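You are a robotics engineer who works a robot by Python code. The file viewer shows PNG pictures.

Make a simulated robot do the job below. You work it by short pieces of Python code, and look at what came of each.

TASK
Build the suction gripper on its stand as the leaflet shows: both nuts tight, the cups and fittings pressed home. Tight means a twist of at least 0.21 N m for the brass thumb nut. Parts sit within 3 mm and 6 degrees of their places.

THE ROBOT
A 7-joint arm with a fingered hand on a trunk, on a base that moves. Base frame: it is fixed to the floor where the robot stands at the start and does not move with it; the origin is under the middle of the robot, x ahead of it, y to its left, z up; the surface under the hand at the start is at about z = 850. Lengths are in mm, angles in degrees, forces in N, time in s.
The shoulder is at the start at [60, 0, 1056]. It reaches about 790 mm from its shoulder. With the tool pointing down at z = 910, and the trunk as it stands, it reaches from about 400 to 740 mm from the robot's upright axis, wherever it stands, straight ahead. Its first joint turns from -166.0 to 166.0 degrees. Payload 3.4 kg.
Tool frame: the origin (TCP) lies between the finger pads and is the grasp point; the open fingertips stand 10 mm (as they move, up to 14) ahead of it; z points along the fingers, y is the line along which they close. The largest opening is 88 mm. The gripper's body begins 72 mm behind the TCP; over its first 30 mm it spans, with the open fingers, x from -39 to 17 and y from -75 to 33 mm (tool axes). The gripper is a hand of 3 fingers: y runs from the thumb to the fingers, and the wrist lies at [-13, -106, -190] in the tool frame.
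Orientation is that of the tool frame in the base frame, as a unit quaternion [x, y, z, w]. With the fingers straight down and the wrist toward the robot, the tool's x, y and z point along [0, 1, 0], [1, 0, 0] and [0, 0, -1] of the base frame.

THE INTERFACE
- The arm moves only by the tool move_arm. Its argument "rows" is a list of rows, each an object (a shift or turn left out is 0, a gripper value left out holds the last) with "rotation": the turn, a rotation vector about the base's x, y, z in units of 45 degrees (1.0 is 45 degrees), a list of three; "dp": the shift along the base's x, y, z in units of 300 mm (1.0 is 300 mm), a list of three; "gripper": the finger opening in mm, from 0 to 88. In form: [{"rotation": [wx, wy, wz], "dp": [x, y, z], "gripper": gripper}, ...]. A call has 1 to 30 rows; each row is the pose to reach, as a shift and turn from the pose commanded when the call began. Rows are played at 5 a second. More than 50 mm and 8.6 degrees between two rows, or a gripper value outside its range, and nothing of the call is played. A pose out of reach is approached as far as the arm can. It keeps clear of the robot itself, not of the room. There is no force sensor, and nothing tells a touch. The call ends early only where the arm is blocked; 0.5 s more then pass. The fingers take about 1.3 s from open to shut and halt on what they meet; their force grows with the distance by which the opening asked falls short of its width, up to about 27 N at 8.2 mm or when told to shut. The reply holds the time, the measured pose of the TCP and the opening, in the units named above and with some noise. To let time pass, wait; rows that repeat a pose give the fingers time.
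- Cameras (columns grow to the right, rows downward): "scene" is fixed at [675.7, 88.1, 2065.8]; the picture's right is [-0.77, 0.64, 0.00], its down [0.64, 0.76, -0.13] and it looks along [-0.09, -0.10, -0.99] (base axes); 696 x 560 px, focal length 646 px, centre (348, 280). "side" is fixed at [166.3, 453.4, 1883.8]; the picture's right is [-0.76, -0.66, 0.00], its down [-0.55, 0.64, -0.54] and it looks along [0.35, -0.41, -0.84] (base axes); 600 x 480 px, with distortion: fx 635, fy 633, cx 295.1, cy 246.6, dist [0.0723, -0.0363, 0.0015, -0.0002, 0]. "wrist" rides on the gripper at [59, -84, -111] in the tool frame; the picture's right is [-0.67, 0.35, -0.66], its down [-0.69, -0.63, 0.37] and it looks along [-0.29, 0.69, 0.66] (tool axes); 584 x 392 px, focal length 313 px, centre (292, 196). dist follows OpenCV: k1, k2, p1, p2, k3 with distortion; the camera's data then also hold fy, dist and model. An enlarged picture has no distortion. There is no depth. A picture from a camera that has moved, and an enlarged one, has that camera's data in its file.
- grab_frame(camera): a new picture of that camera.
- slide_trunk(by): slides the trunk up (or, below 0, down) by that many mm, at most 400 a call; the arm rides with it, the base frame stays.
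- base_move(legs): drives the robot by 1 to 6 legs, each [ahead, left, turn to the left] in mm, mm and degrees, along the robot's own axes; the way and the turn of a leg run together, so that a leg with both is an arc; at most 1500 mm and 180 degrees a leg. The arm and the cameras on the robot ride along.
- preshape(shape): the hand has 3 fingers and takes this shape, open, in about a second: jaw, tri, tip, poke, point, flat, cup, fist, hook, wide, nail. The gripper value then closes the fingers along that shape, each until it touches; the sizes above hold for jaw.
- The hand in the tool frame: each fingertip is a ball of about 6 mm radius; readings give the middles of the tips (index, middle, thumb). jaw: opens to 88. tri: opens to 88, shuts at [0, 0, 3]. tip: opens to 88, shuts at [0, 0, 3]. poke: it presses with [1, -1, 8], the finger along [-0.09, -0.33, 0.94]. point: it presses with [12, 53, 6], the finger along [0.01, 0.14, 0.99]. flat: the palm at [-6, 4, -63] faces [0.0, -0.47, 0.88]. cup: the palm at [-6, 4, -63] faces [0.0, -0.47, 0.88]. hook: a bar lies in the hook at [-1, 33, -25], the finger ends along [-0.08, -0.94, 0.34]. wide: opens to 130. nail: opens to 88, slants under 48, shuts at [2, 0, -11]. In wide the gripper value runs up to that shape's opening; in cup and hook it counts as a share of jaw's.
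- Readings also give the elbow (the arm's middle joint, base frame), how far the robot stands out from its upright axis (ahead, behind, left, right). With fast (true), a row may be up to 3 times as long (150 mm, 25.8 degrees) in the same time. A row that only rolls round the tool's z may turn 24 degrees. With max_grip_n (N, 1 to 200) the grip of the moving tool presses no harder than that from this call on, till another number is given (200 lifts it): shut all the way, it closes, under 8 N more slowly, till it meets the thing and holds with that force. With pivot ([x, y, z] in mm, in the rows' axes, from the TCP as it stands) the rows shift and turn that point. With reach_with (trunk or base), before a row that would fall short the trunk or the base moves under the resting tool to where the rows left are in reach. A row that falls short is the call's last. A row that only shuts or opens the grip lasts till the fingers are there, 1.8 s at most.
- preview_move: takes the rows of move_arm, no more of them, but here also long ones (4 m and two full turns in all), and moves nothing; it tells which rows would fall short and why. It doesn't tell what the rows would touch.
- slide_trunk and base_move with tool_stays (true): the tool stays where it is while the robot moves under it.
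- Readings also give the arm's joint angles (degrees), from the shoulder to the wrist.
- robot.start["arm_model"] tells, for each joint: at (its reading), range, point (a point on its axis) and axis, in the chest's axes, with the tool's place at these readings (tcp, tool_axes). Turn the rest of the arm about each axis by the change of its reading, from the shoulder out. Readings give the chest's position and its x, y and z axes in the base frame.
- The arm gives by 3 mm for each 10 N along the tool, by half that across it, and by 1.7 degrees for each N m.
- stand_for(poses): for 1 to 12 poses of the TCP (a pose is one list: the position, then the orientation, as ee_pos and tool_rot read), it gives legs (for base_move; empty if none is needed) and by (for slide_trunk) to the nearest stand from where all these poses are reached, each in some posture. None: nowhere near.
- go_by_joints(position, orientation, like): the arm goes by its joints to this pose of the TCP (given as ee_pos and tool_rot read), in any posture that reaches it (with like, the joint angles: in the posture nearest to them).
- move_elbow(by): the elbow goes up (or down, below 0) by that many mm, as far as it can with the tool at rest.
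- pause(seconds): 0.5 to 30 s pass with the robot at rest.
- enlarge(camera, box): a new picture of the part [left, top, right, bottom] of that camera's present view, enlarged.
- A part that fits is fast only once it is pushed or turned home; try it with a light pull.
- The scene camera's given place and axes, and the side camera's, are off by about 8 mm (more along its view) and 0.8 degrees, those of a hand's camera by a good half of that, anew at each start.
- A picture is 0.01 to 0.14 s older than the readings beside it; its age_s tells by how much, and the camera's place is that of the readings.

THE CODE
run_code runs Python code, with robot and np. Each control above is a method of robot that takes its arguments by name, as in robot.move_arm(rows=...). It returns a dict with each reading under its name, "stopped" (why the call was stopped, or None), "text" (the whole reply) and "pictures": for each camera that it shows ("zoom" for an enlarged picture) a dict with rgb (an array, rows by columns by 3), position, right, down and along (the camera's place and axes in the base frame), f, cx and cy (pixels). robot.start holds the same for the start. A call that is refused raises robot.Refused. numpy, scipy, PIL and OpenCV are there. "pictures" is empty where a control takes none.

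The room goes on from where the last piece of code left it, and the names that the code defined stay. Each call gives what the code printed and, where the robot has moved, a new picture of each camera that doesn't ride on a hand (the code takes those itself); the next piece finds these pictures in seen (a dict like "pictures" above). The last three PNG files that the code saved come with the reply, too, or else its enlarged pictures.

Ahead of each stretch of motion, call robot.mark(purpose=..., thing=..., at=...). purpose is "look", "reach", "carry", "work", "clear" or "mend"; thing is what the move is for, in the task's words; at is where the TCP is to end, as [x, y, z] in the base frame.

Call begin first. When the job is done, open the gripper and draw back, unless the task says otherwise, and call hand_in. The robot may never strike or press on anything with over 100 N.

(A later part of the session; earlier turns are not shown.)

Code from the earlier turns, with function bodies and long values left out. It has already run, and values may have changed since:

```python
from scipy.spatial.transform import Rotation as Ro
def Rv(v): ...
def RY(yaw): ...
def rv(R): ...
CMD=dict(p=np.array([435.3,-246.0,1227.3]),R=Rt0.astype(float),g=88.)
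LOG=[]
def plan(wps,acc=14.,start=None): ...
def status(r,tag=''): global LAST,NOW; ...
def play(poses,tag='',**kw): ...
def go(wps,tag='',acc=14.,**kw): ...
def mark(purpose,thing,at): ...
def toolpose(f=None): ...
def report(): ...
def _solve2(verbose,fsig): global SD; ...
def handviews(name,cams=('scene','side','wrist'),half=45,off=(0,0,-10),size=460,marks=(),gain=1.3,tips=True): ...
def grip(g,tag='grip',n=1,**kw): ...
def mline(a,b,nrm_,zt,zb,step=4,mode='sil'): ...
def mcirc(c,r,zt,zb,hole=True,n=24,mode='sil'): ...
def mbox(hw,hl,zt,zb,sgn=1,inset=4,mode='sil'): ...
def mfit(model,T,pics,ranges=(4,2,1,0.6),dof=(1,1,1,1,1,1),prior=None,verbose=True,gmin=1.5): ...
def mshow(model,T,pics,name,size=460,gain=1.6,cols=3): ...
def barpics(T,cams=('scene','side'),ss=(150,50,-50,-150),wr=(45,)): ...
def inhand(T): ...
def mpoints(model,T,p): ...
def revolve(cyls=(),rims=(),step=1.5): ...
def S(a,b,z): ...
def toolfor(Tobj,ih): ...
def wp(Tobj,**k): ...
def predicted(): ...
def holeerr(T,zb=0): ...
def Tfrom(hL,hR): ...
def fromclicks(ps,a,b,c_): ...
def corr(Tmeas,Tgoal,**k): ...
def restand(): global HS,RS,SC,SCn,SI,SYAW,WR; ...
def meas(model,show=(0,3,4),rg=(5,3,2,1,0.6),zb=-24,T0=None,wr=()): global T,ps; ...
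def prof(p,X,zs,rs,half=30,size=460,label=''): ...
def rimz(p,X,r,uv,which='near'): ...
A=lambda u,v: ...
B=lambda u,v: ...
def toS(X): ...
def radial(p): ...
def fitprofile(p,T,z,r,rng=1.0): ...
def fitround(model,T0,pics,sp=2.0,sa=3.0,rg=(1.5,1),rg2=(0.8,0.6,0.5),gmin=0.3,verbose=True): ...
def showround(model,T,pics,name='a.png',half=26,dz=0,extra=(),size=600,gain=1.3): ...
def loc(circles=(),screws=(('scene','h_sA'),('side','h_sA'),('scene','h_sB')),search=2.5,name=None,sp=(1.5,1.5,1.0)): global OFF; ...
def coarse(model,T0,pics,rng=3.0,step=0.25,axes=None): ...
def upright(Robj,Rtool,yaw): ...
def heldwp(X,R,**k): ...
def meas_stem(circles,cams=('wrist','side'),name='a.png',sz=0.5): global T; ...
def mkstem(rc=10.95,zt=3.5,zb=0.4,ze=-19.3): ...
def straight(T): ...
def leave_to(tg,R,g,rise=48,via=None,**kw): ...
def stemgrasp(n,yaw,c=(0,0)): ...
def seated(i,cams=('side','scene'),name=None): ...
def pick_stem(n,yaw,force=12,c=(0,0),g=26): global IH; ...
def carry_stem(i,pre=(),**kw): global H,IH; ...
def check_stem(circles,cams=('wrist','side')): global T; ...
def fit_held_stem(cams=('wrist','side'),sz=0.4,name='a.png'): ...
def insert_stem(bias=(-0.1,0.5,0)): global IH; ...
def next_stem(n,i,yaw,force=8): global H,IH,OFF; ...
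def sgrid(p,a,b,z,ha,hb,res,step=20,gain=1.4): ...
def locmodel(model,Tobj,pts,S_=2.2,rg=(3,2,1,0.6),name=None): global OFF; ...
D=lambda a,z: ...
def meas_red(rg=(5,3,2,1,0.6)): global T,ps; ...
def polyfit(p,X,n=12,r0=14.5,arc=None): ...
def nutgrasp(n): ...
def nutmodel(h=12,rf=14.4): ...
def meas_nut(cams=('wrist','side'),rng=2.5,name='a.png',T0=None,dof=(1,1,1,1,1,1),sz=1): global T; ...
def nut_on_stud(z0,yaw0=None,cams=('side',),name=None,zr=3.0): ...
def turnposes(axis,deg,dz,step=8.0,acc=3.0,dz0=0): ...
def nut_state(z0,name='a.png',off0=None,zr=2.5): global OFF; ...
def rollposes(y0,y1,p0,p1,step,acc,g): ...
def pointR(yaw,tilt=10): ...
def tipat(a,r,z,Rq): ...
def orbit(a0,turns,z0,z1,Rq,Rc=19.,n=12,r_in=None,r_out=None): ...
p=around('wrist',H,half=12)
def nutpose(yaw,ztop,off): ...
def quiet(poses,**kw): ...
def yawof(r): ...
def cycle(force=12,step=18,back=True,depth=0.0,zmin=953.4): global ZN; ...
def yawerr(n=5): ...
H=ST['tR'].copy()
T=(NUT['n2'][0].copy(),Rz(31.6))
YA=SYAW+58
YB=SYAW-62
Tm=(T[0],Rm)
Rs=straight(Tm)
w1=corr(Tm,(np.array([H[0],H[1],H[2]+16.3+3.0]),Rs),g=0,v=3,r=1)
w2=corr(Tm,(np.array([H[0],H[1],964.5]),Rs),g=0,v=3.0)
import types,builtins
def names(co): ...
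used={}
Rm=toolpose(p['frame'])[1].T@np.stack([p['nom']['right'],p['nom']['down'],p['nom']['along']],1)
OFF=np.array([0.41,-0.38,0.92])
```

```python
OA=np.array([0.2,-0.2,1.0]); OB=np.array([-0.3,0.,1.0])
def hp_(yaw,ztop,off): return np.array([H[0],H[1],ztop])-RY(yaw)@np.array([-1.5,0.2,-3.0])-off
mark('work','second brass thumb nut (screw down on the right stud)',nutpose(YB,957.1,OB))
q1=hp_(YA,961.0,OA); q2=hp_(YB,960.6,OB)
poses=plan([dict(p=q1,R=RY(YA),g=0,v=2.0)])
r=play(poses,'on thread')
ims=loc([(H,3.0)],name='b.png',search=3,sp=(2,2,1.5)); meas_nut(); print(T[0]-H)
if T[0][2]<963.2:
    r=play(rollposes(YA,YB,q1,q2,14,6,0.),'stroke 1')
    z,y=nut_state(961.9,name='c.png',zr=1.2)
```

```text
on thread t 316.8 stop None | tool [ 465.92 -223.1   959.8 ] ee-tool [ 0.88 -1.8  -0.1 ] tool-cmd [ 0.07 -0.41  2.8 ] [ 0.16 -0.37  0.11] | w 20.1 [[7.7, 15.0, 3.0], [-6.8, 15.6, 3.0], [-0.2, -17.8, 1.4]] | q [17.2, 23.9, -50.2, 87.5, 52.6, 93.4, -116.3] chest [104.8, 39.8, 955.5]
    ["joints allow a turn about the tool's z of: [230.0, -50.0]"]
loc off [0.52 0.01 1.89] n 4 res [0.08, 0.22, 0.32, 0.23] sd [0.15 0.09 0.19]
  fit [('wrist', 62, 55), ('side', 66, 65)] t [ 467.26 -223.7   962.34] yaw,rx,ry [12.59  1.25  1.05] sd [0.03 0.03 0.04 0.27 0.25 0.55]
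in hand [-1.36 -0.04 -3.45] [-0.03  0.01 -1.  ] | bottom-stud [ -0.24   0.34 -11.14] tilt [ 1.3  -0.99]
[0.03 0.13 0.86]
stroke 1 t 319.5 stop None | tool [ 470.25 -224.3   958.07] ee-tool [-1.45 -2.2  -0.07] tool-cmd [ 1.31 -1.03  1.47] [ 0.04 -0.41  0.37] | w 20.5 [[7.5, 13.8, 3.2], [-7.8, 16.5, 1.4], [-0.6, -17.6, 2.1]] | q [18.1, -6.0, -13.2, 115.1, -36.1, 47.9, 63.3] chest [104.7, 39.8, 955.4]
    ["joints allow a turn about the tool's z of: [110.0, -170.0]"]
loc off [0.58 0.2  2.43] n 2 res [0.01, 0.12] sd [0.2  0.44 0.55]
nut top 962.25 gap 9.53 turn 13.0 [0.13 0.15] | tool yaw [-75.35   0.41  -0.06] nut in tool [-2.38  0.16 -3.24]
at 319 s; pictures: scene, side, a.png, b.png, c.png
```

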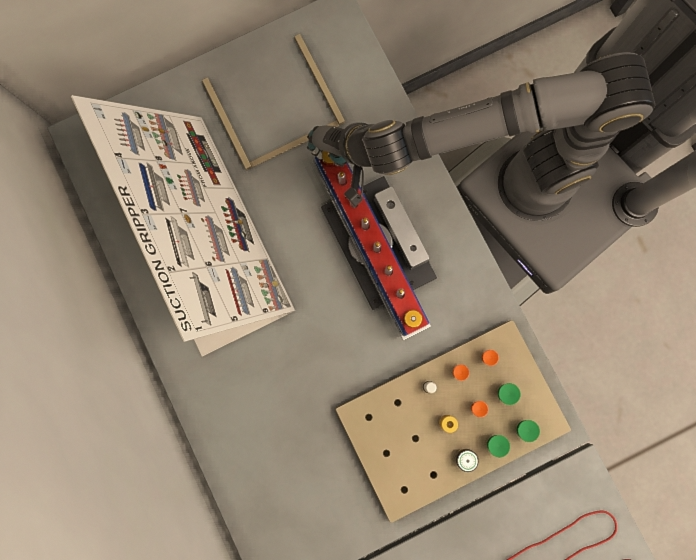

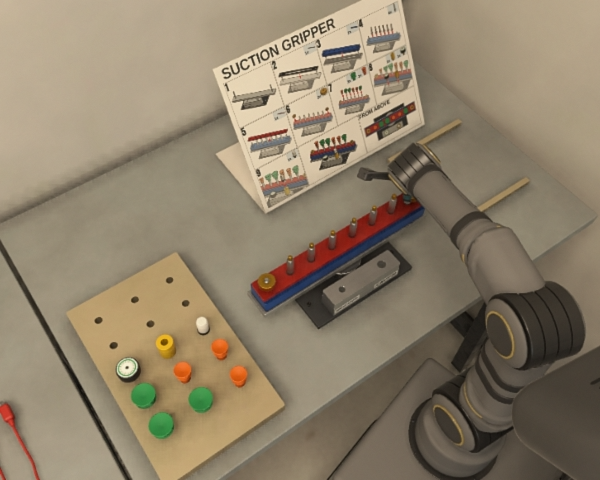

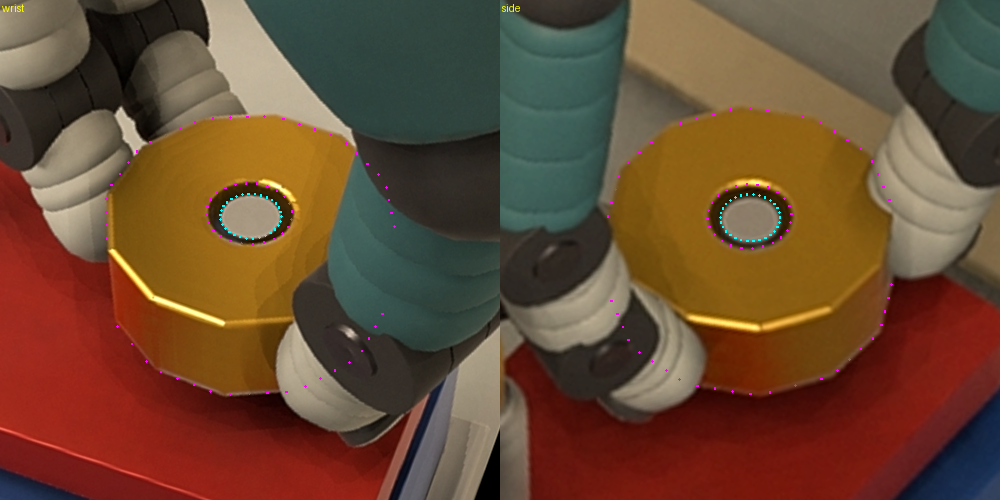

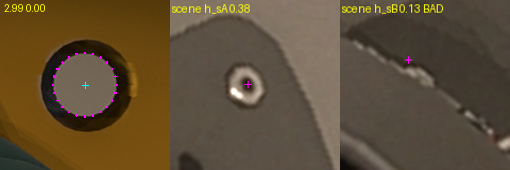

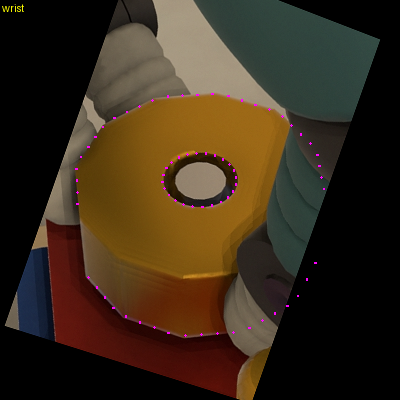

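```python
ZN=961.95; OB=np.array([0.3,0.,1.2])
def back():
    pA=nutpose(YA,ZN,OA)
    return quiet([dict(p=CMD['p'].copy(),R=CMD['R'].copy(),g=37.)]+rollposes(YB,YA,CMD['p'].copy(),pA,21,10,37.))
r=back()
for k in range(6):
    r=cycle(depth=-0.3)
    if r['stopped']: break
status(r,'after'); z,y=nut_state(ZN,name='a.png',zr=1.5); print(ZN, nut_on_stud(z,cams=('side',),zr=0.8))
handviews('c.png',half=50,off=(0,0,-10),size=520)
```

```text
t 325.6 None yaw err 0.2 w 19.8 [[8.2, 16.7, 3.6], [-7.7, 14.5, 2.2], [-0.9, -18.1, 2.5]] ee-cmd [-0.6 -1.7  1.7] [16.0, -6.4, -15.4, 115.1, -36.3, 48.1, 63.0]
t 331.6 None yaw err 0.3 w 22.6 [[7.3, 14.8, 3.7], [-7.1, 15.8, 3.4], [-0.1, -19.2, 1.8]] ee-cmd [ 0.7 -1.5  1.8] [14.9, -6.2, -16.4, 115.3, -36.6, 47.8, 63.5]
t 338.1 None yaw err 0.1 w 20.0 [[8.1, 16.1, 3.2], [-7.7, 14.8, 2.2], [-1.7, -18.9, 1.3]] ee-cmd [-0.9 -1.9  0.7] [14.7, -6.3, -16.6, 115.2, -36.5, 48.3, 63.5]
t 344.7 None yaw err 0.1 w 20.0 [[7.5, 15.1, 3.7], [-7.5, 16.2, 2.5], [0.3, -17.5, 3.2]] ee-cmd [-0.4 -0.3 -0.1] [13.6, -6.3, -17.5, 115.3, -36.9, 48.2, 63.9]
t 351.5 None yaw err 0.1 w 20.7 [[7.2, 17.2, 2.5], [-7.1, 15.6, 2.8], [-0.9, -16.9, 2.8]] ee-cmd [-1.3 -0.3  1.1] [12.9, -6.3, -18.2, 115.3, -36.7, 48.3, 63.7]
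t 357.6 None yaw err 0.1 w 21.1 [[6.9, 15.7, 2.8], [-7.3, 16.5, 3.0], [0.8, -17.9, 3.3]] ee-cmd [-0.1 -1.6  0. ] [13.9, -6.0, -17.3, 115.2, -36.6, 48.1, 63.5]
after t 360.8 stop None | tool [ 466.94 -223.95  956.96] ee-tool [ 0.66 -0.75 -0.16] tool-cmd [-0.25 -1.16  0.46] [0.3  0.02 0.21] | w 36.3 [[7.3, 23.9, 2.7], [-6.4, 24.7, 2.6], [-0.4, -24.6, 3.0]] | q [13.2, 26.9, -56.4, 87.1, 55.7, 95.6, -117.6] chest [104.6, 39.7, 955.9]
    ["joints allow a turn about the tool's z of: [230.0, -50.0]"]
loc off [ 0.83 -0.37  0.27] n 3 res [0.01, 0.03, 0.03] sd [0.17 0.09 0.21]
nut top 959.82 gap 7.09 turn 23.0 [-0.07  0.05] | tool yaw [44.49  0.22 -0.2 ] nut in tool [ 0.08 -1.02 -3.05]
959.5958333333335 (np.float64(959.19158739815), np.float64(22.875087548820776), array([-0.  ,  0.01]))
at 361 s; pictures: scene, side, b.png, a.png, c.png
```

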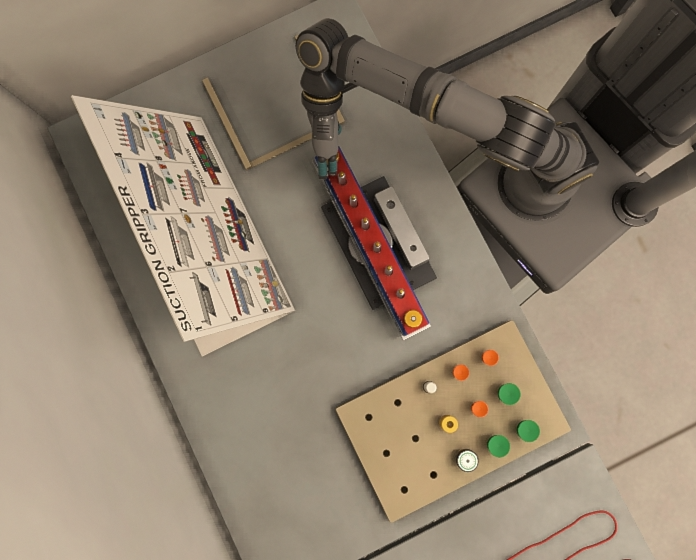

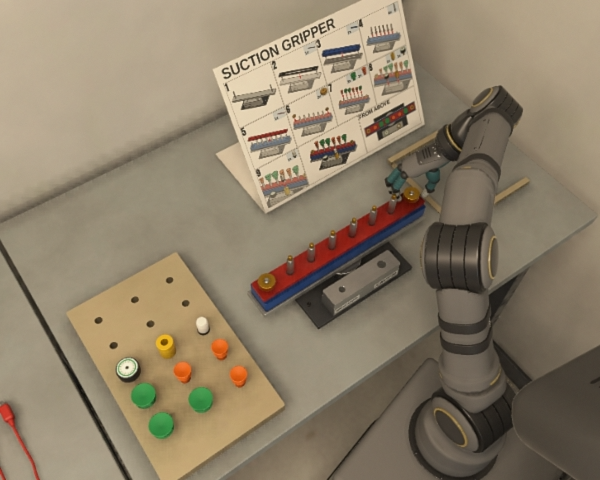

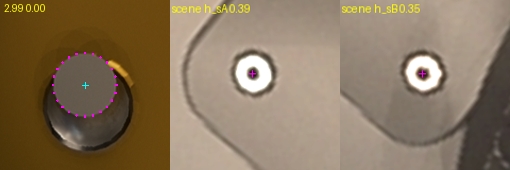

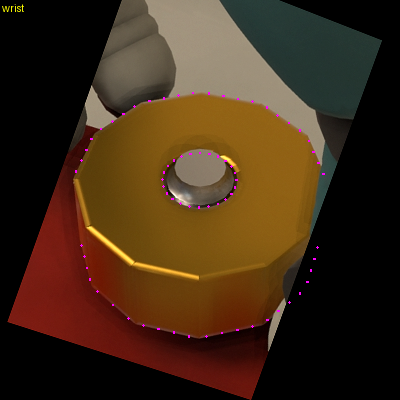

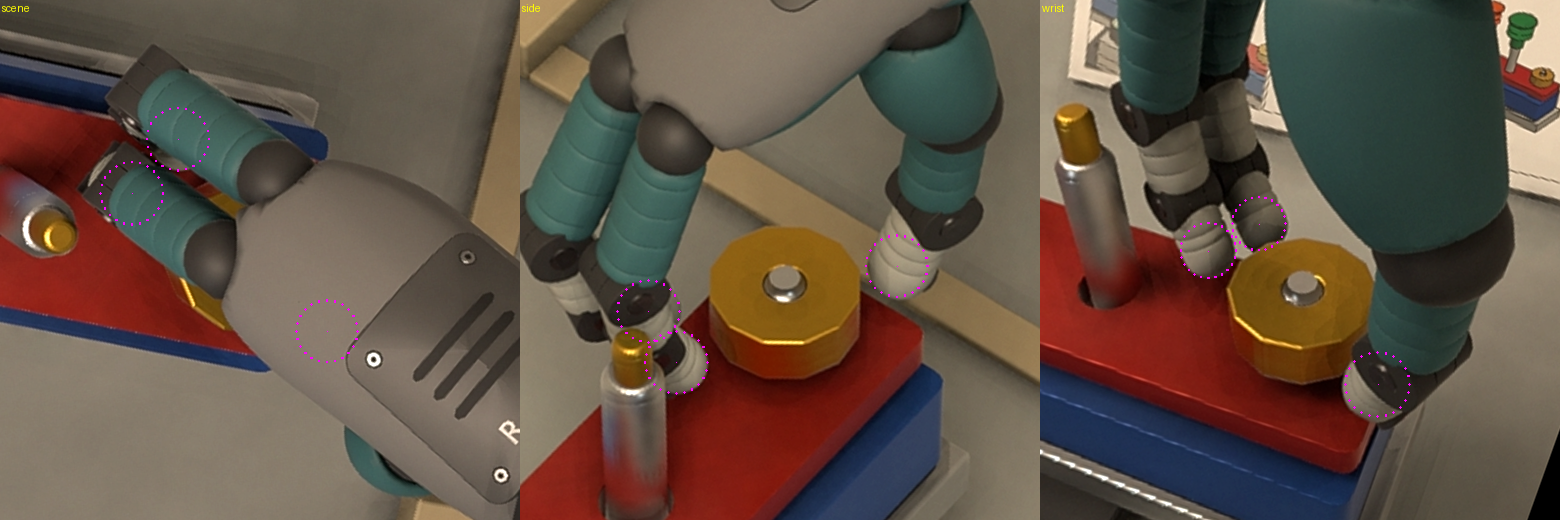

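```python
ZN=959.6; OA=np.array([0.5,-0.3,0.6])
for k in range(5):
    r=cycle(depth=-0.3)
    if r['stopped'] : break
status(r,'after'); z,y=nut_state(ZN+0.2,name='a.png',zr=1.0); print(ZN, nut_on_stud(z,cams=('side',),zr=0.8))
```

```text
t 363.8 None yaw err 0.2 w 20.8 [[7.1, 15.6, 2.8], [-8.1, 14.9, 3.1], [-1.0, -17.8, 1.9]] ee-cmd [ 0.5 -1.2 -0.4] [13.3, -6.2, -18.1, 115.6, -36.8, 47.7, 63.7]
t 370.0 None yaw err 0.1 w 20.2 [[7.3, 15.1, 2.8], [-7.4, 15.2, 3.3], [0.0, -19.1, 2.6]] ee-cmd [ 0.5 -2.4 -0.1] [13.4, -5.9, -17.7, 115.3, -37.1, 48.1, 64.0]
t 376.1 None yaw err 0.2 w 20.2 [[7.6, 16.2, 4.5], [-7.1, 16.2, 3.3], [-1.4, -18.0, 2.5]] ee-cmd [-0.5 -2.6  0.3] [13.2, -6.3, -18.1, 115.7, -37.0, 47.7, 63.9]
t 382.6 None yaw err 0.1 w 21.5 [[6.5, 13.7, 2.2], [-6.8, 16.4, 3.0], [0.2, -19.0, 2.1]] ee-cmd [ 1.9 -1.3  0.1] [13.2, -6.1, -17.8, 115.7, -37.5, 47.6, 64.6]
t 389.0 None yaw err 0.1 w 19.7 [[7.5, 15.5, 1.9], [-7.1, 15.2, 4.7], [-2.2, -18.0, 2.2]] ee-cmd [ 1.1 -1.3  0.4] [13.0, -6.3, -18.1, 115.9, -37.5, 47.5, 64.6]
after t 392.2 stop None | tool [ 467.13 -224.29  955.21] ee-tool [ 1.47 -0.41  1.09] tool-cmd [ 0.24 -1.61  0.28] [ 0.21 -0.14 -0.05] | w 35.2 [[8.2, 23.2, 3.4], [-7.2, 25.0, 3.7], [-0.1, -25.3, 2.9]] | q [13.5, 26.5, -55.7, 87.5, 55.4, 95.0, -117.6] chest [105.8, 38.8, 955.8]
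    ["joints allow a turn about the tool's z of: [230.0, -50.0]"]
loc off [ 1.18 -0.41  0.69] n 3 res [0.0, 0.02, 0.02] sd [0.17 0.09 0.21]
nut top 957.81 gap 5.09 turn 4.2 [-0.02  0.06] | tool yaw [44.22  0.05 -0.25] nut in tool [ 0.06 -1.1  -2.19]
957.6381944444446 (np.float64(957.281249006673), np.float64(4.674508202747543), array([-0.01,  0.01]))
at 392 s; pictures: scene, side, b.png, a.png
```

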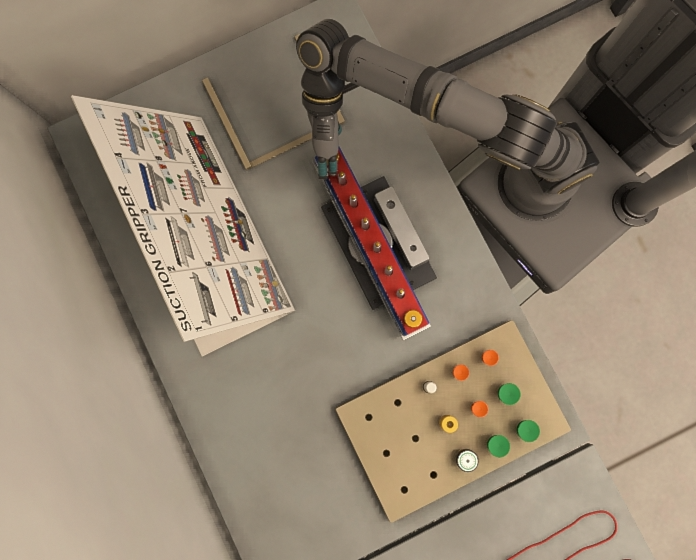

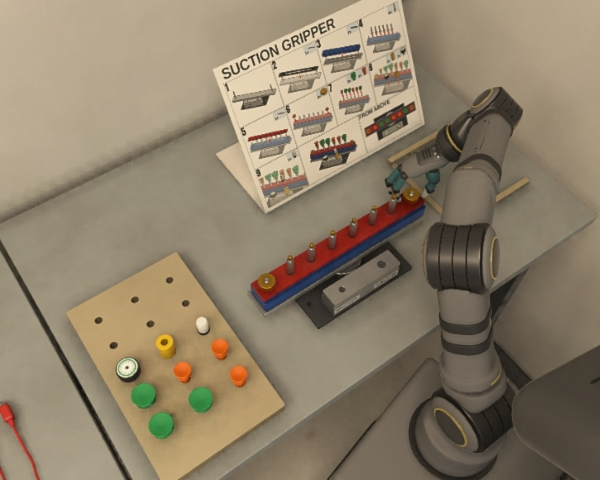

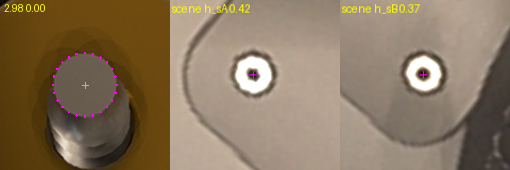

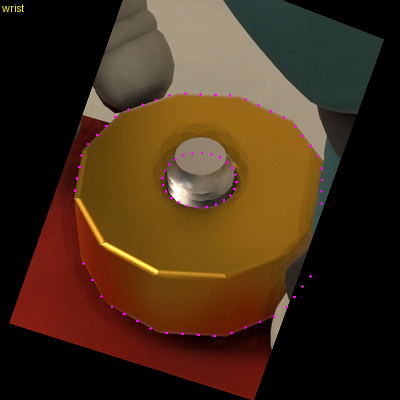

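```python
ZN=957.6
r=cycle(depth=-0.3); status(r,'after'); z,y=nut_state(957.4,name='a.png',zr=0.6)
mark('work','second brass thumb nut (tighten on the right stud)',CMD['p'])
Y=YA
r=play([dict(p=CMD['p'].copy(),R=CMD['R'].copy(),g=0.)]+rollposes(Y,Y-36,CMD['p'].copy(),CMD['p'].copy(),7,3,0.),'twist',max_grip_n=22); Y-=36
z,y=nut_state(957.2,name='c.png',zr=0.6)
```

```text
t 395.2 None yaw err 0.3 w 16.4 [[7.1, 11.0, 2.7], [-7.2, 14.1, 4.1], [-0.8, -15.4, 2.3]] ee-cmd [ 3.  -0.5  1.2] [12.6, -5.8, -18.5, 115.1, -36.8, 47.9, 63.8]
after t 398.5 stop None | tool [ 467.47 -224.97  955.05] ee-tool [ 0.33 -0.53 -0.75] tool-cmd [ 0.58 -2.28  0.54] [ 0.17 -0.17 -0.06] | w 36.5 [[8.0, 23.9, 2.8], [-6.7, 23.5, 3.7], [0.2, -25.7, 2.3]] | q [13.4, 26.7, -55.9, 87.6, 55.5, 94.9, -117.8] chest [105.1, 39.7, 956.2]
    ["joints allow a turn about the tool's z of: [230.0, -50.0]"]
loc off [ 1.34 -0.93 -0.23] n 3 res [0.01, 0.06, 0.07] sd [0.17 0.09 0.21]
nut top 957.47 gap 4.74 turn 14.5 [0.   0.04] | tool yaw [44.22  0.01 -0.24] nut in tool [ 0.54 -0.85 -3.2 ]
twist t 401.1 stop None | tool [ 468.64 -223.37  961.81] ee-tool [ 1.26 -0.23  0.59] tool-cmd [ 1.75 -0.68  7.31] [-0.   -0.44  0.08] | w 5.2 [[6.3, -2.8, -1.5], [-9.5, 0.3, -2.8], [1.1, 14.4, -7.7]] | q [-9.4, 8.3, -69.4, 104.8, 47.6, 64.5, -85.7] chest [104.6, 39.5, 955.4]
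    ["joints allow a turn about the tool's z of: [190.0, -80.0]"]
loc off [2.95 0.28 7.16] n 2 res [0.02, 0.07] sd [0.37 0.49 1.44]
nut top 958.04 gap 5.32 turn 3.9 [0.21 0.63] | tool yaw [ 8.35 -0.06 -0.44] nut in tool [-1.03 -2.81  3.6 ]
at 402 s; pictures: scene, side, a.png, b.png, c.png
```

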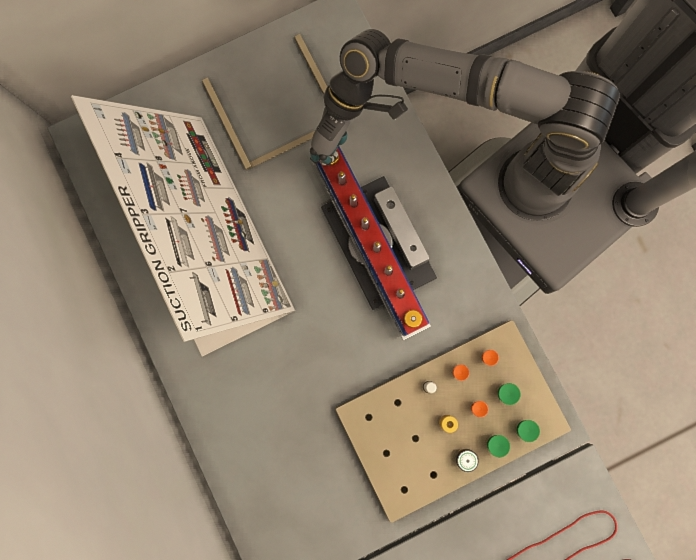

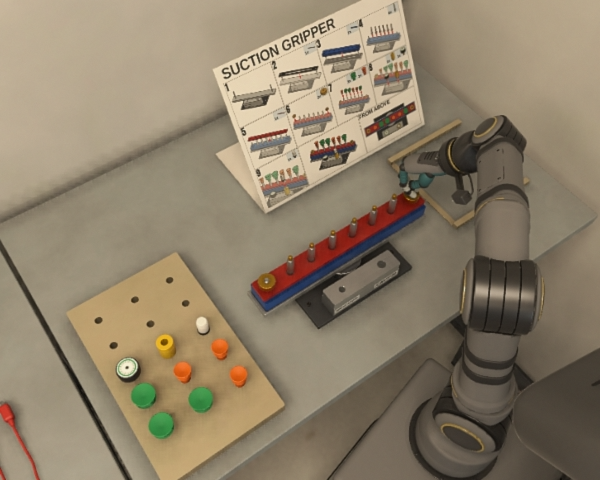

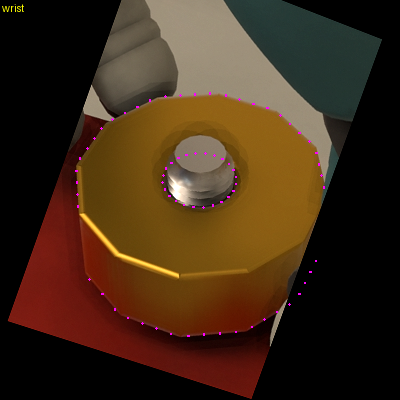

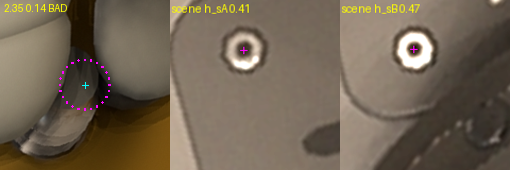

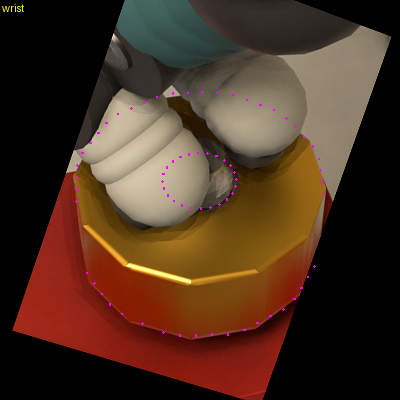

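```python
pA=nutpose(YA,957.2,OA)
mark('mend','second brass thumb nut (grip anew, lower)',pA+[0,0,-2])
r=go([dict(p=CMD['p']+[0,0,15],R=CMD['R'],g=0,v=8)],'lift')
r=play([dict(p=CMD['p'].copy(),R=CMD['R'].copy(),g=38.)]+rollposes(Y,YA,CMD['p'].copy(),pA+[0,0,14],12,6,38.),'open')
z,y=nut_state(957.3,name='a.png',zr=0.8); print(nut_on_stud(957.0,cams=('side',),zr=0.8))
handviews('c.png',half=50,off=(0,0,0),size=520)
```

```text
lift t 403.1 stop None | tool [ 466.26 -223.97  970.82] ee-tool [ 0.64 -0.53  0.78] tool-cmd [-0.63 -1.28  1.31] [ 0.07 -0.05  0.31] | w 0.0 [[5.4, -5.8, -1.1], [-9.5, -5.5, -3.6], [0.9, 16.9, -8.4]] | q [-9.8, 7.3, -69.7, 103.3, 45.6, 65.6, -83.9] chest [104.9, 40.2, 955.7]
    ["joints allow a turn about the tool's z of: [190.0, -70.0]"]
open t 405.9 stop None | tool [ 467.77 -225.59  970.04] ee-tool [ 1.23  0.19 -0.74] tool-cmd [ 0.88 -2.9   1.24] [ 0.14 -0.06  0.25] | w 36.9 [[6.8, 24.8, 2.8], [-7.0, 25.5, 2.9], [0.6, -25.8, 1.9]] | q [13.7, 26.1, -56.0, 85.3, 55.1, 96.8, -116.1] chest [105.0, 40.1, 955.8]
    ["joints allow a turn about the tool's z of: [220.0, -40.0]"]
loc off [ 1.5  -0.8   0.34] n 3 res [0.02, 0.15, 0.09] sd [0.17 0.09 0.23]
nut top 957.51 gap 4.79 turn 13.1 [-0.03  0.02] | tool yaw [44.53  0.06 -0.14] nut in tool [ 0.55 -1.09 11.63]
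(np.float64(956.9566988856548), np.float64(13.371916823259475), array([-0.01, -0.  ]))
at 406 s; pictures: scene, side, b.png, a.png, c.png
```

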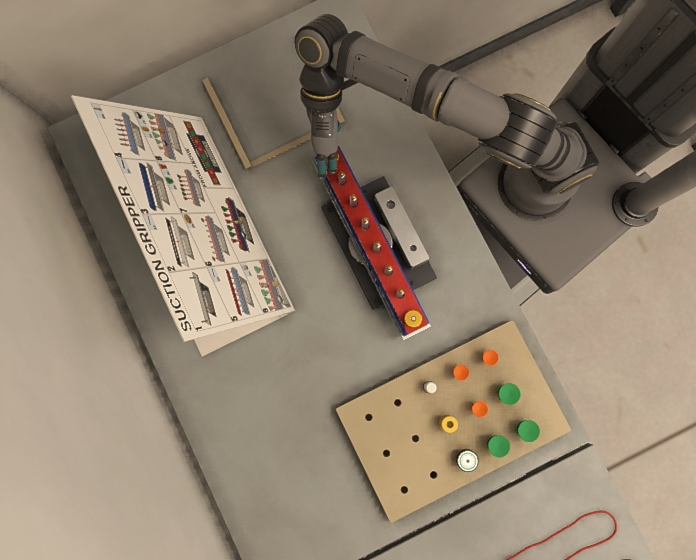

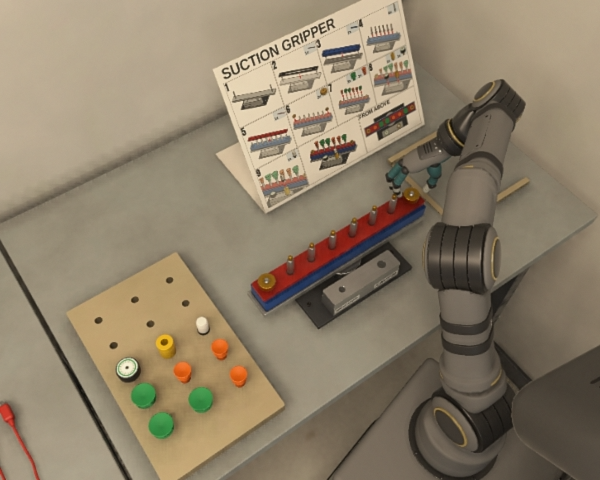

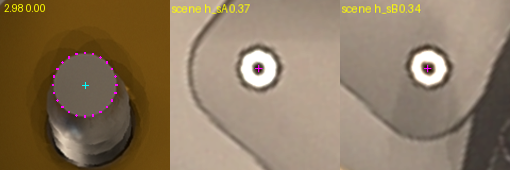

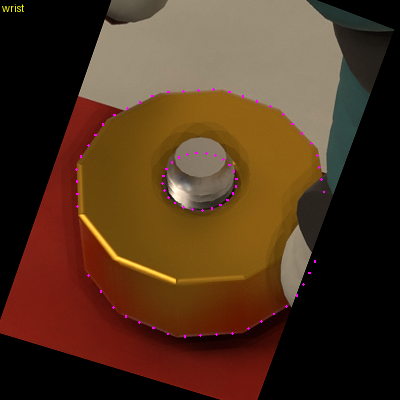

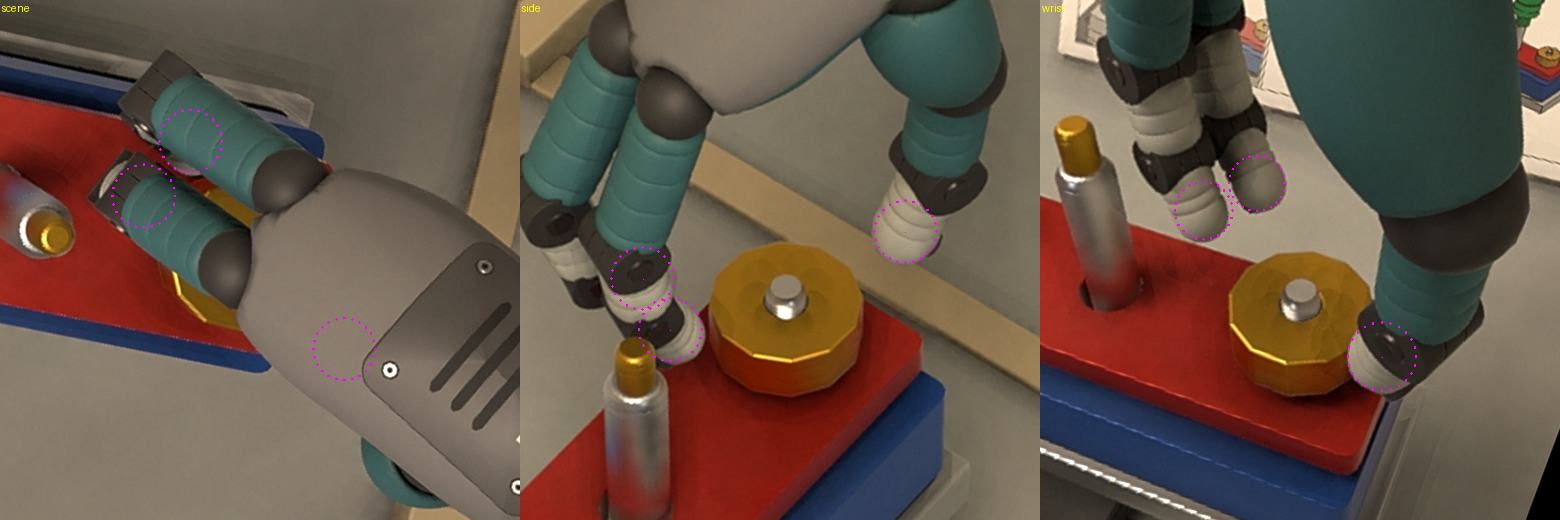

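```python
pA=nutpose(YA,954.3,np.array([1.2,-0.7,0.3]))
r=go([dict(p=pA,R=RY(YA),g=38,v=7)],'down')
mark('work','second brass thumb nut (tighten on the right stud)',pA)
r=grip(0,'close',max_grip_n=21); z,y=nut_state(957.3,name='a.png',zr=0.6)
Y=YA
for k in range(3):
    st=14 if k==0 else 10
    r=play(rollposes(Y,Y-st,CMD['p'].copy(),CMD['p'].copy(),4,3,0.),'twist'); Y-=st
    z,y=nut_state(957.2,name='a.png',zr=0.6)
    if rv(NOW['R']@CMD['R'].T)[2]>0.7 or np.linalg.norm((OFF-[1.2,-0.7,0.3]))>3.0 or r['width']<16: break
handviews('c.png',half=40,off=(0,0,-5),size=520)
```

```text
down t 406.8 stop None | tool [ 464.57 -224.33  953.03] ee-tool [1.63 0.03 0.87] tool-cmd [-1.62 -2.04  0.83] [0.13 0.01 0.18] | w 36.9 [[6.8, 24.8, 2.8], [-7.0, 25.5, 2.9], [0.6, -25.8, 1.9]] | q [12.3, 27.0, -57.5, 88.1, 56.0, 95.3, -118.4] chest [105.0, 40.1, 955.7]
    ["joints allow a turn about the tool's z of: [230.0, -50.0]"]
close t 408.1 stop None | tool [ 465.3  -225.06  955.75] ee-tool [0.7  0.56 0.45] tool-cmd [-0.89 -2.78  3.55] [ 0.19 -0.11  0.15] | w 12.9 [[9.2, 10.9, 4.2], [-8.2, 15.0, 4.3], [-0.8, -16.9, 3.1]] | q [12.3, 27.0, -57.5, 87.9, 56.0, 95.5, -118.3] chest [105.0, 40.2, 955.7]
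    ["joints allow a turn about the tool's z of: [230.0, -50.0]"]
loc off [ 0.   -0.35  2.93] n 3 res [0.03, 0.15, 0.16] sd [0.17 0.09 0.21]
nut top 957.75 gap 5.02 turn 8.1 [0.06 0.36] | tool yaw [44.43  0.06 -0.21] nut in tool [-1.58 -0.08 -2.62]
twist t 410.3 stop None | tool [ 464.05 -223.58  955.9 ] ee-tool [ 0.35 -1.12 -0.7 ] tool-cmd [-2.14 -1.29  3.7 ] [ 0.2  -0.01  0.25] | w 7.5 [[8.2, 9.3, 3.9], [-9.9, 13.1, 4.7], [-6.4, -12.3, 2.0]] | q [6.1, 21.1, -61.4, 95.2, 55.4, 85.2, -107.8] chest [103.3, 40.5, 955.2]
    ["joints allow a turn about the tool's z of: [30.0, -60.0]"]
loc off [-1.04  0.    2.71] n 3 res [0.02, 0.13, 0.11] sd [0.18 0.1  0.21]
nut top 957.50 gap 4.77 turn 9.9 [ 0.11 -0.28] | tool yaw [30.52  0.16 -0.11] nut in tool [-2.39  1.02 -2.6 ]
at 411 s; pictures: scene, side, b.png, a.png, c.png
```

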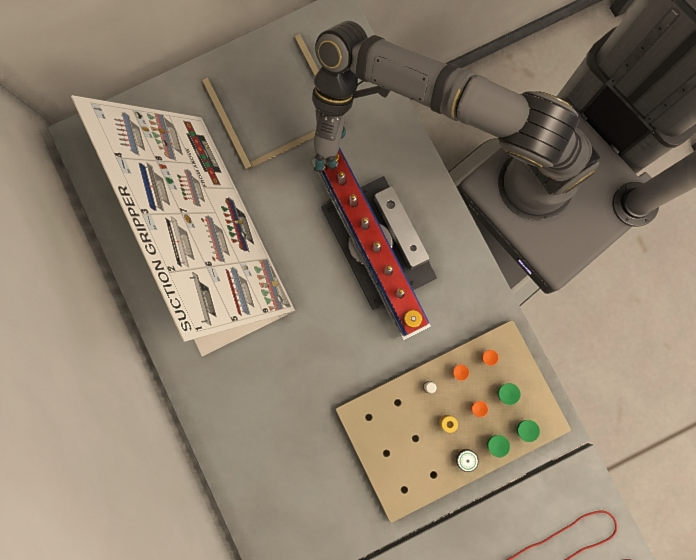

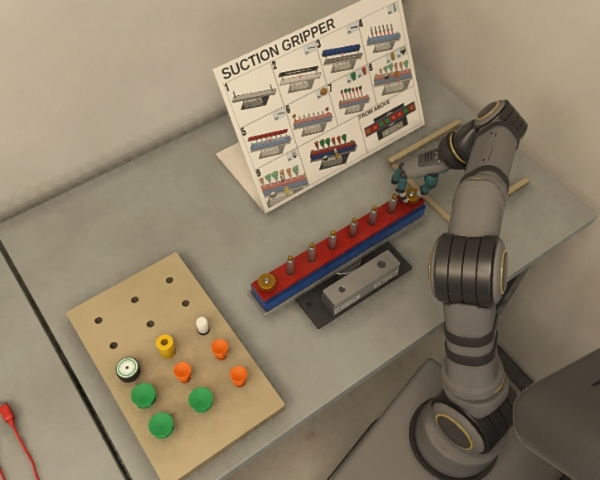

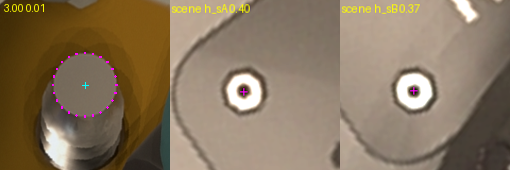

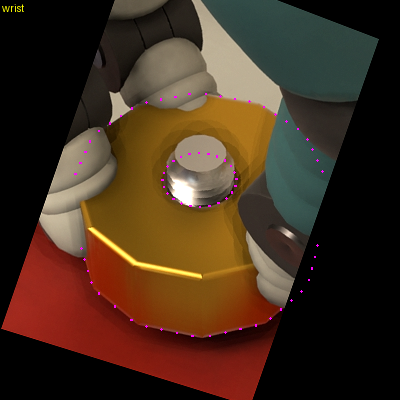

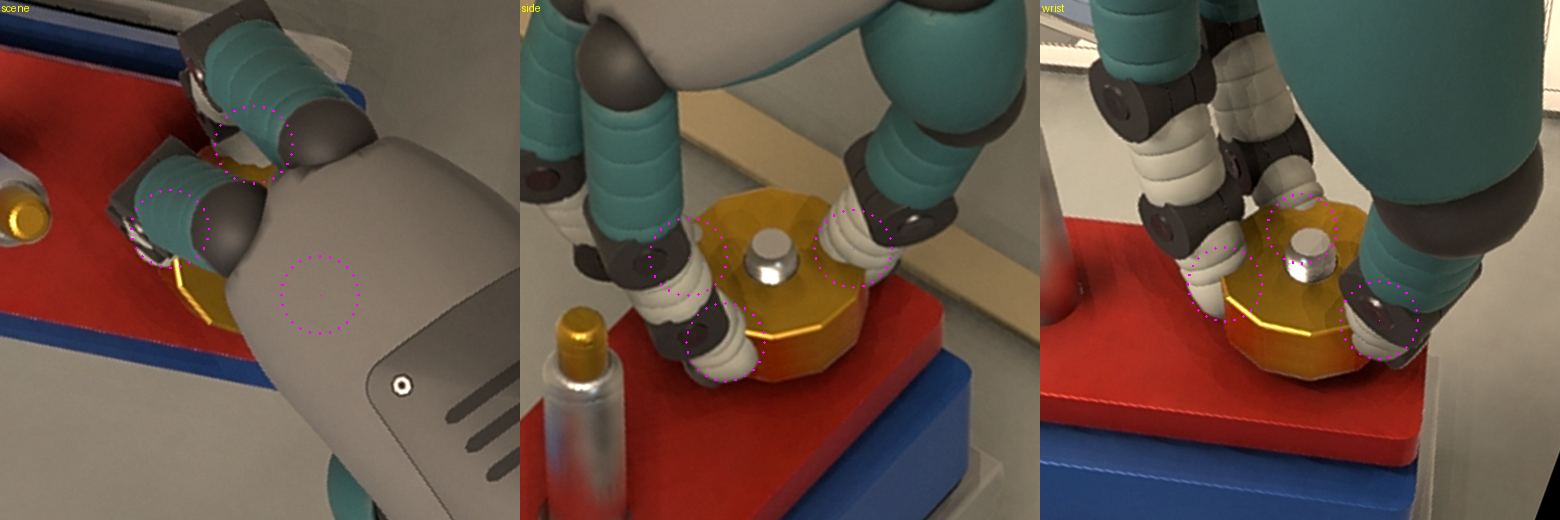

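```python
for k in range(2):
    r=play(rollposes(Y,Y-10,CMD['p'].copy(),CMD['p'].copy(),4,3,0.),'twist'); Y-=10
    z,y=nut_state(957.2,name='a.png',zr=0.6)
    if rv(NOW['R']@CMD['R'].T)[2]>0.7 or OFF[2]>4.5 or np.linalg.norm(OFF[:2]-[0,-0.4])>3.5: break
handviews('c.png',half=40,off=(0,0,-5),size=520)
```

```text
twist t 416.2 stop None | tool [ 465.61 -221.84  955.14] ee-tool [-0.21  0.24  0.26] tool-cmd [-0.58  0.45  2.94] [ 0.4  -0.3   0.18] | w 7.6 [[8.2, 8.8, 3.6], [-9.9, 13.1, 4.7], [-7.7, -12.8, 2.4]] | q [0.2, 15.8, -64.7, 100.5, 53.5, 76.2, -99.4] chest [103.5, 40.8, 956.4]
    ["joints allow a turn about the tool's z of: [20.0, -70.0]"]
loc off [-0.68  1.26  2.55] n 3 res [0.05, 0.31, 0.23] sd [0.18 0.11 0.22]
nut top 957.22 gap 4.50 turn 2.4 [0.08 0.12] | tool yaw [20.46  0.27 -0.42] nut in tool [-3.22  0.66 -2.48]
twist t 418.0 stop None | tool [ 465.64 -220.65  954.37] ee-tool [-0.04 -1.15  0.03] tool-cmd [-0.54  1.63  2.17] [ 0.09 -0.2   0.64] | w 7.5 [[8.1, 7.9, 3.4], [-10.2, 14.1, 3.6], [-9.8, -11.9, 1.2]] | q [-8.9, 10.3, -70.3, 105.2, 49.8, 66.8, -89.9] chest [103.5, 41.1, 956.3]
    ["joints allow a turn about the tool's z of: [10.0, -80.0]"]
loc off [-0.32  2.25  2.41] n 3 res [0.01, 0.08, 0.01] sd [0.17 0.13 0.23]
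nut top 957.20 gap 4.48 turn 28.0 [0.12 0.06] | tool yaw [10.91  0.05 -0.22] nut in tool [-3.98  0.63 -2.59]
at 419 s; pictures: scene, side, b.png, a.png, c.png
```

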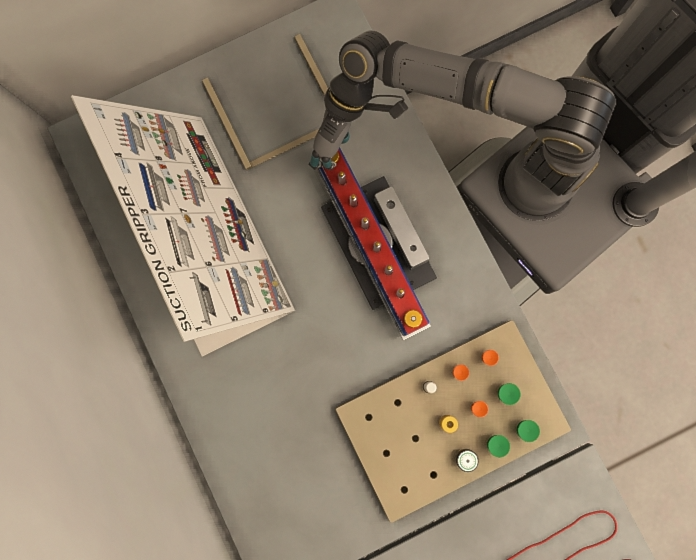

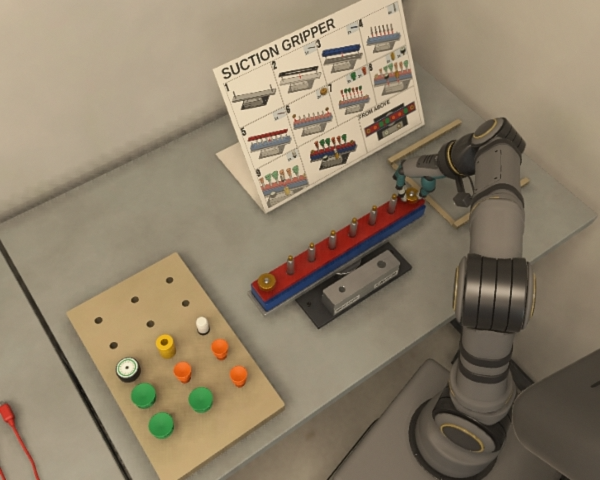

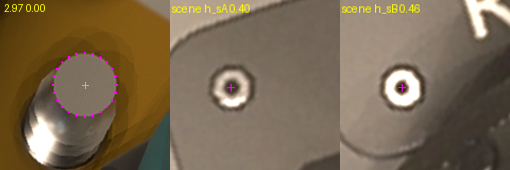

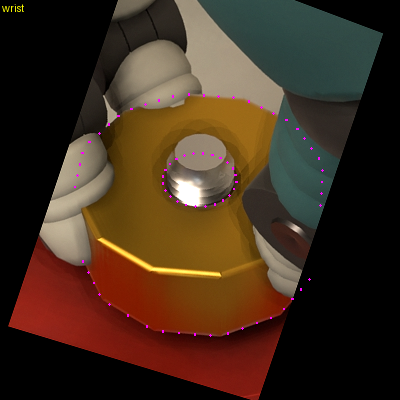

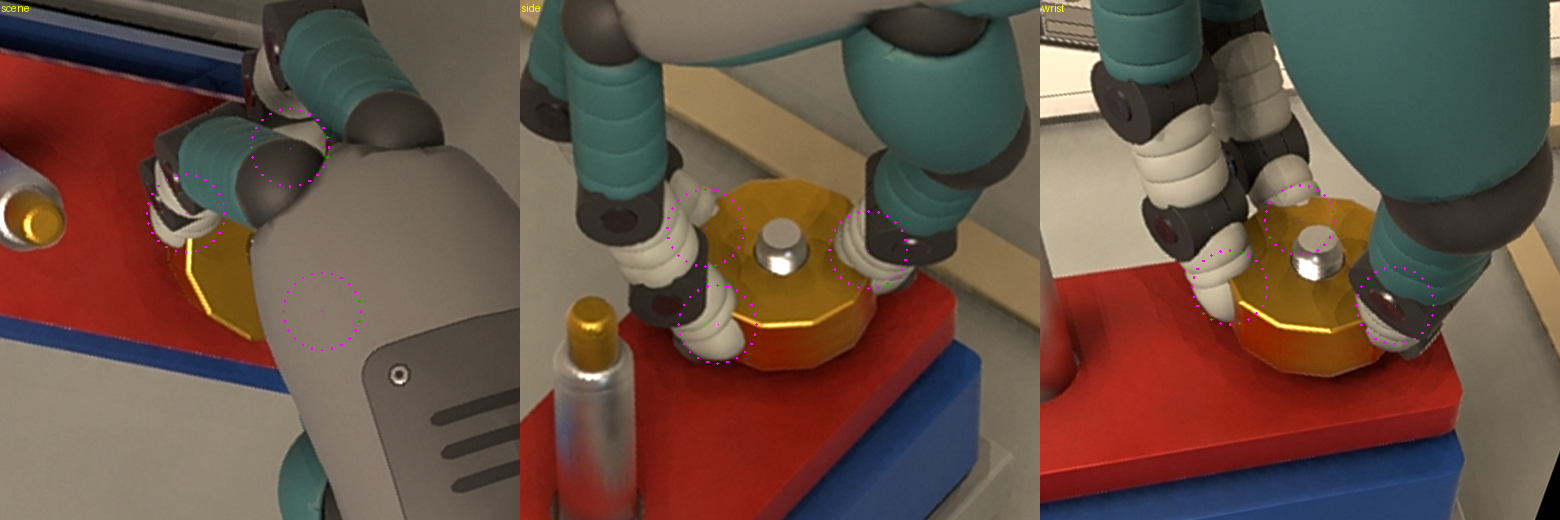

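```python
r=play(rollposes(Y,Y-9,CMD['p'].copy(),CMD['p'].copy(),4,3,0.),'twist'); Y-=9
z,y=nut_state(957.2,name='a.png',zr=0.6); print(nut_on_stud(956.9,cams=('side',),zr=0.6))
print(rv(Ro.from_quat(r['tool_rot']).as_matrix()@CMD['R'].T))
```

```text
twist t 423.8 stop None | tool [ 465.33 -221.34  954.8 ] ee-tool [ 0.67  0.84 -0.2 ] tool-cmd [-0.86  0.95  2.6 ] [ 0.08 -0.18  0.69] | w 7.0 [[7.0, 7.9, 2.9], [-10.2, 14.1, 3.6], [-10.9, -11.3, 1.1]] | q [-17.4, 1.9, -73.3, 109.0, 40.6, 55.8, -76.6] chest [103.7, 41.3, 956.3]
    ["joints allow a turn about the tool's z of: [190.0, -90.0]"]
loc off [-0.04  3.03  2.19] n 3 res [0.02, 0.16, 0.07] sd [0.17 0.15 0.24]
nut top 955.98 gap 3.25 turn 4.0 [0.17 0.37] | tool yaw [ 1.97  0.07 -0.18] nut in tool [-4.61  0.93 -1.59]
(np.float64(956.9764670913686), np.float64(19.29623845669443), array([-0.08, -0.02]))
[ 0.   -0.16  0.83]
at 425 s; pictures: scene, side, b.png, a.png
```

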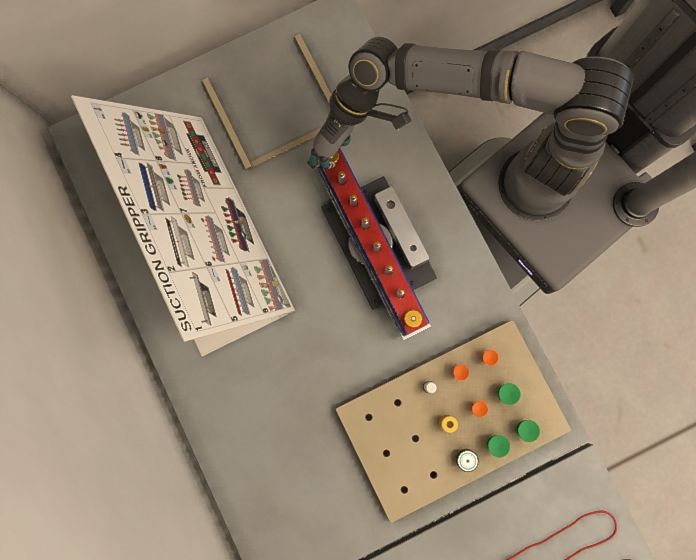

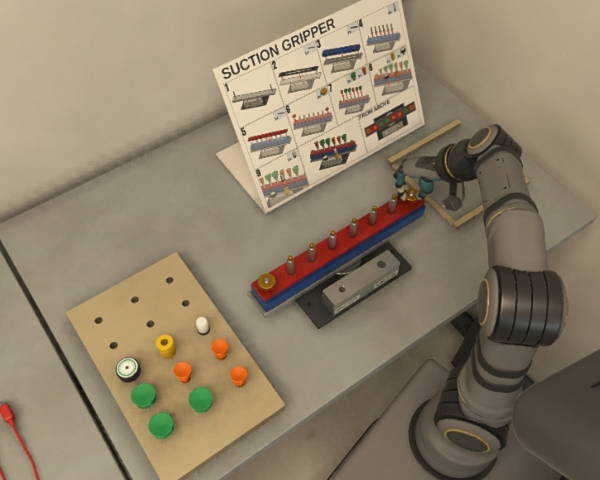

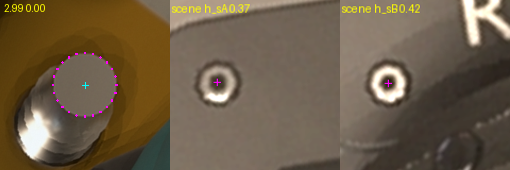

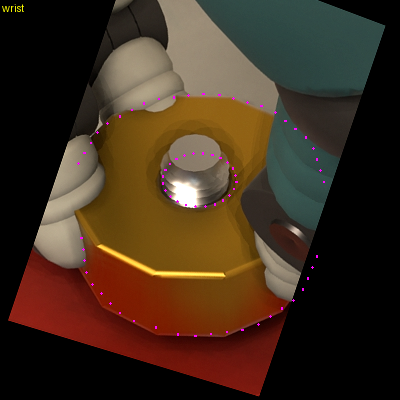

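```python
r=play(rollposes(Y,Y-11,CMD['p'].copy(),CMD['p'].copy(),4,3,0.),'twist'); Y-=11
z,y=nut_state(957.2,name='a.png',zr=0.4); print(nut_on_stud(956.9,cams=('side',),zr=0.4,name='c.png'))
print(rv(Ro.from_quat(r['tool_rot']).as_matrix()@CMD['R'].T))
```

```text
twist t 429.9 stop None | tool [ 464.62 -220.44  954.04] ee-tool [ 1.18 -0.26  0.66] tool-cmd [-1.57  1.84  1.84] [ 0.29 -0.08  0.26] | w 6.1 [[9.5, 2.8, 1.7], [-8.4, 15.6, 4.6], [-12.3, -9.3, 0.5]] | q [-16.3, -8.1, -65.0, 113.1, 23.6, 44.0, -54.2] chest [103.5, 40.9, 956.3]
    ["joints allow a turn about the tool's z of: [180.0, -100.0]"]
loc off [-0.57  2.97  2.52] n 3 res [0.04, 0.15, 0.17] sd [0.15 0.18 0.25]
nut top 956.84 gap 4.11 turn 19.7 [0.19 0.05] | tool yaw [-9.46  0.3  -0.03] nut in tool [-4.18  2.34 -2.14]
(np.float64(956.8652699136863), np.float64(20.10370606626365), array([-0.07, -0.04]))
[ 0.31 -0.19  0.32]
at 431 s; pictures: scene, side, b.png, a.png, c.png
```

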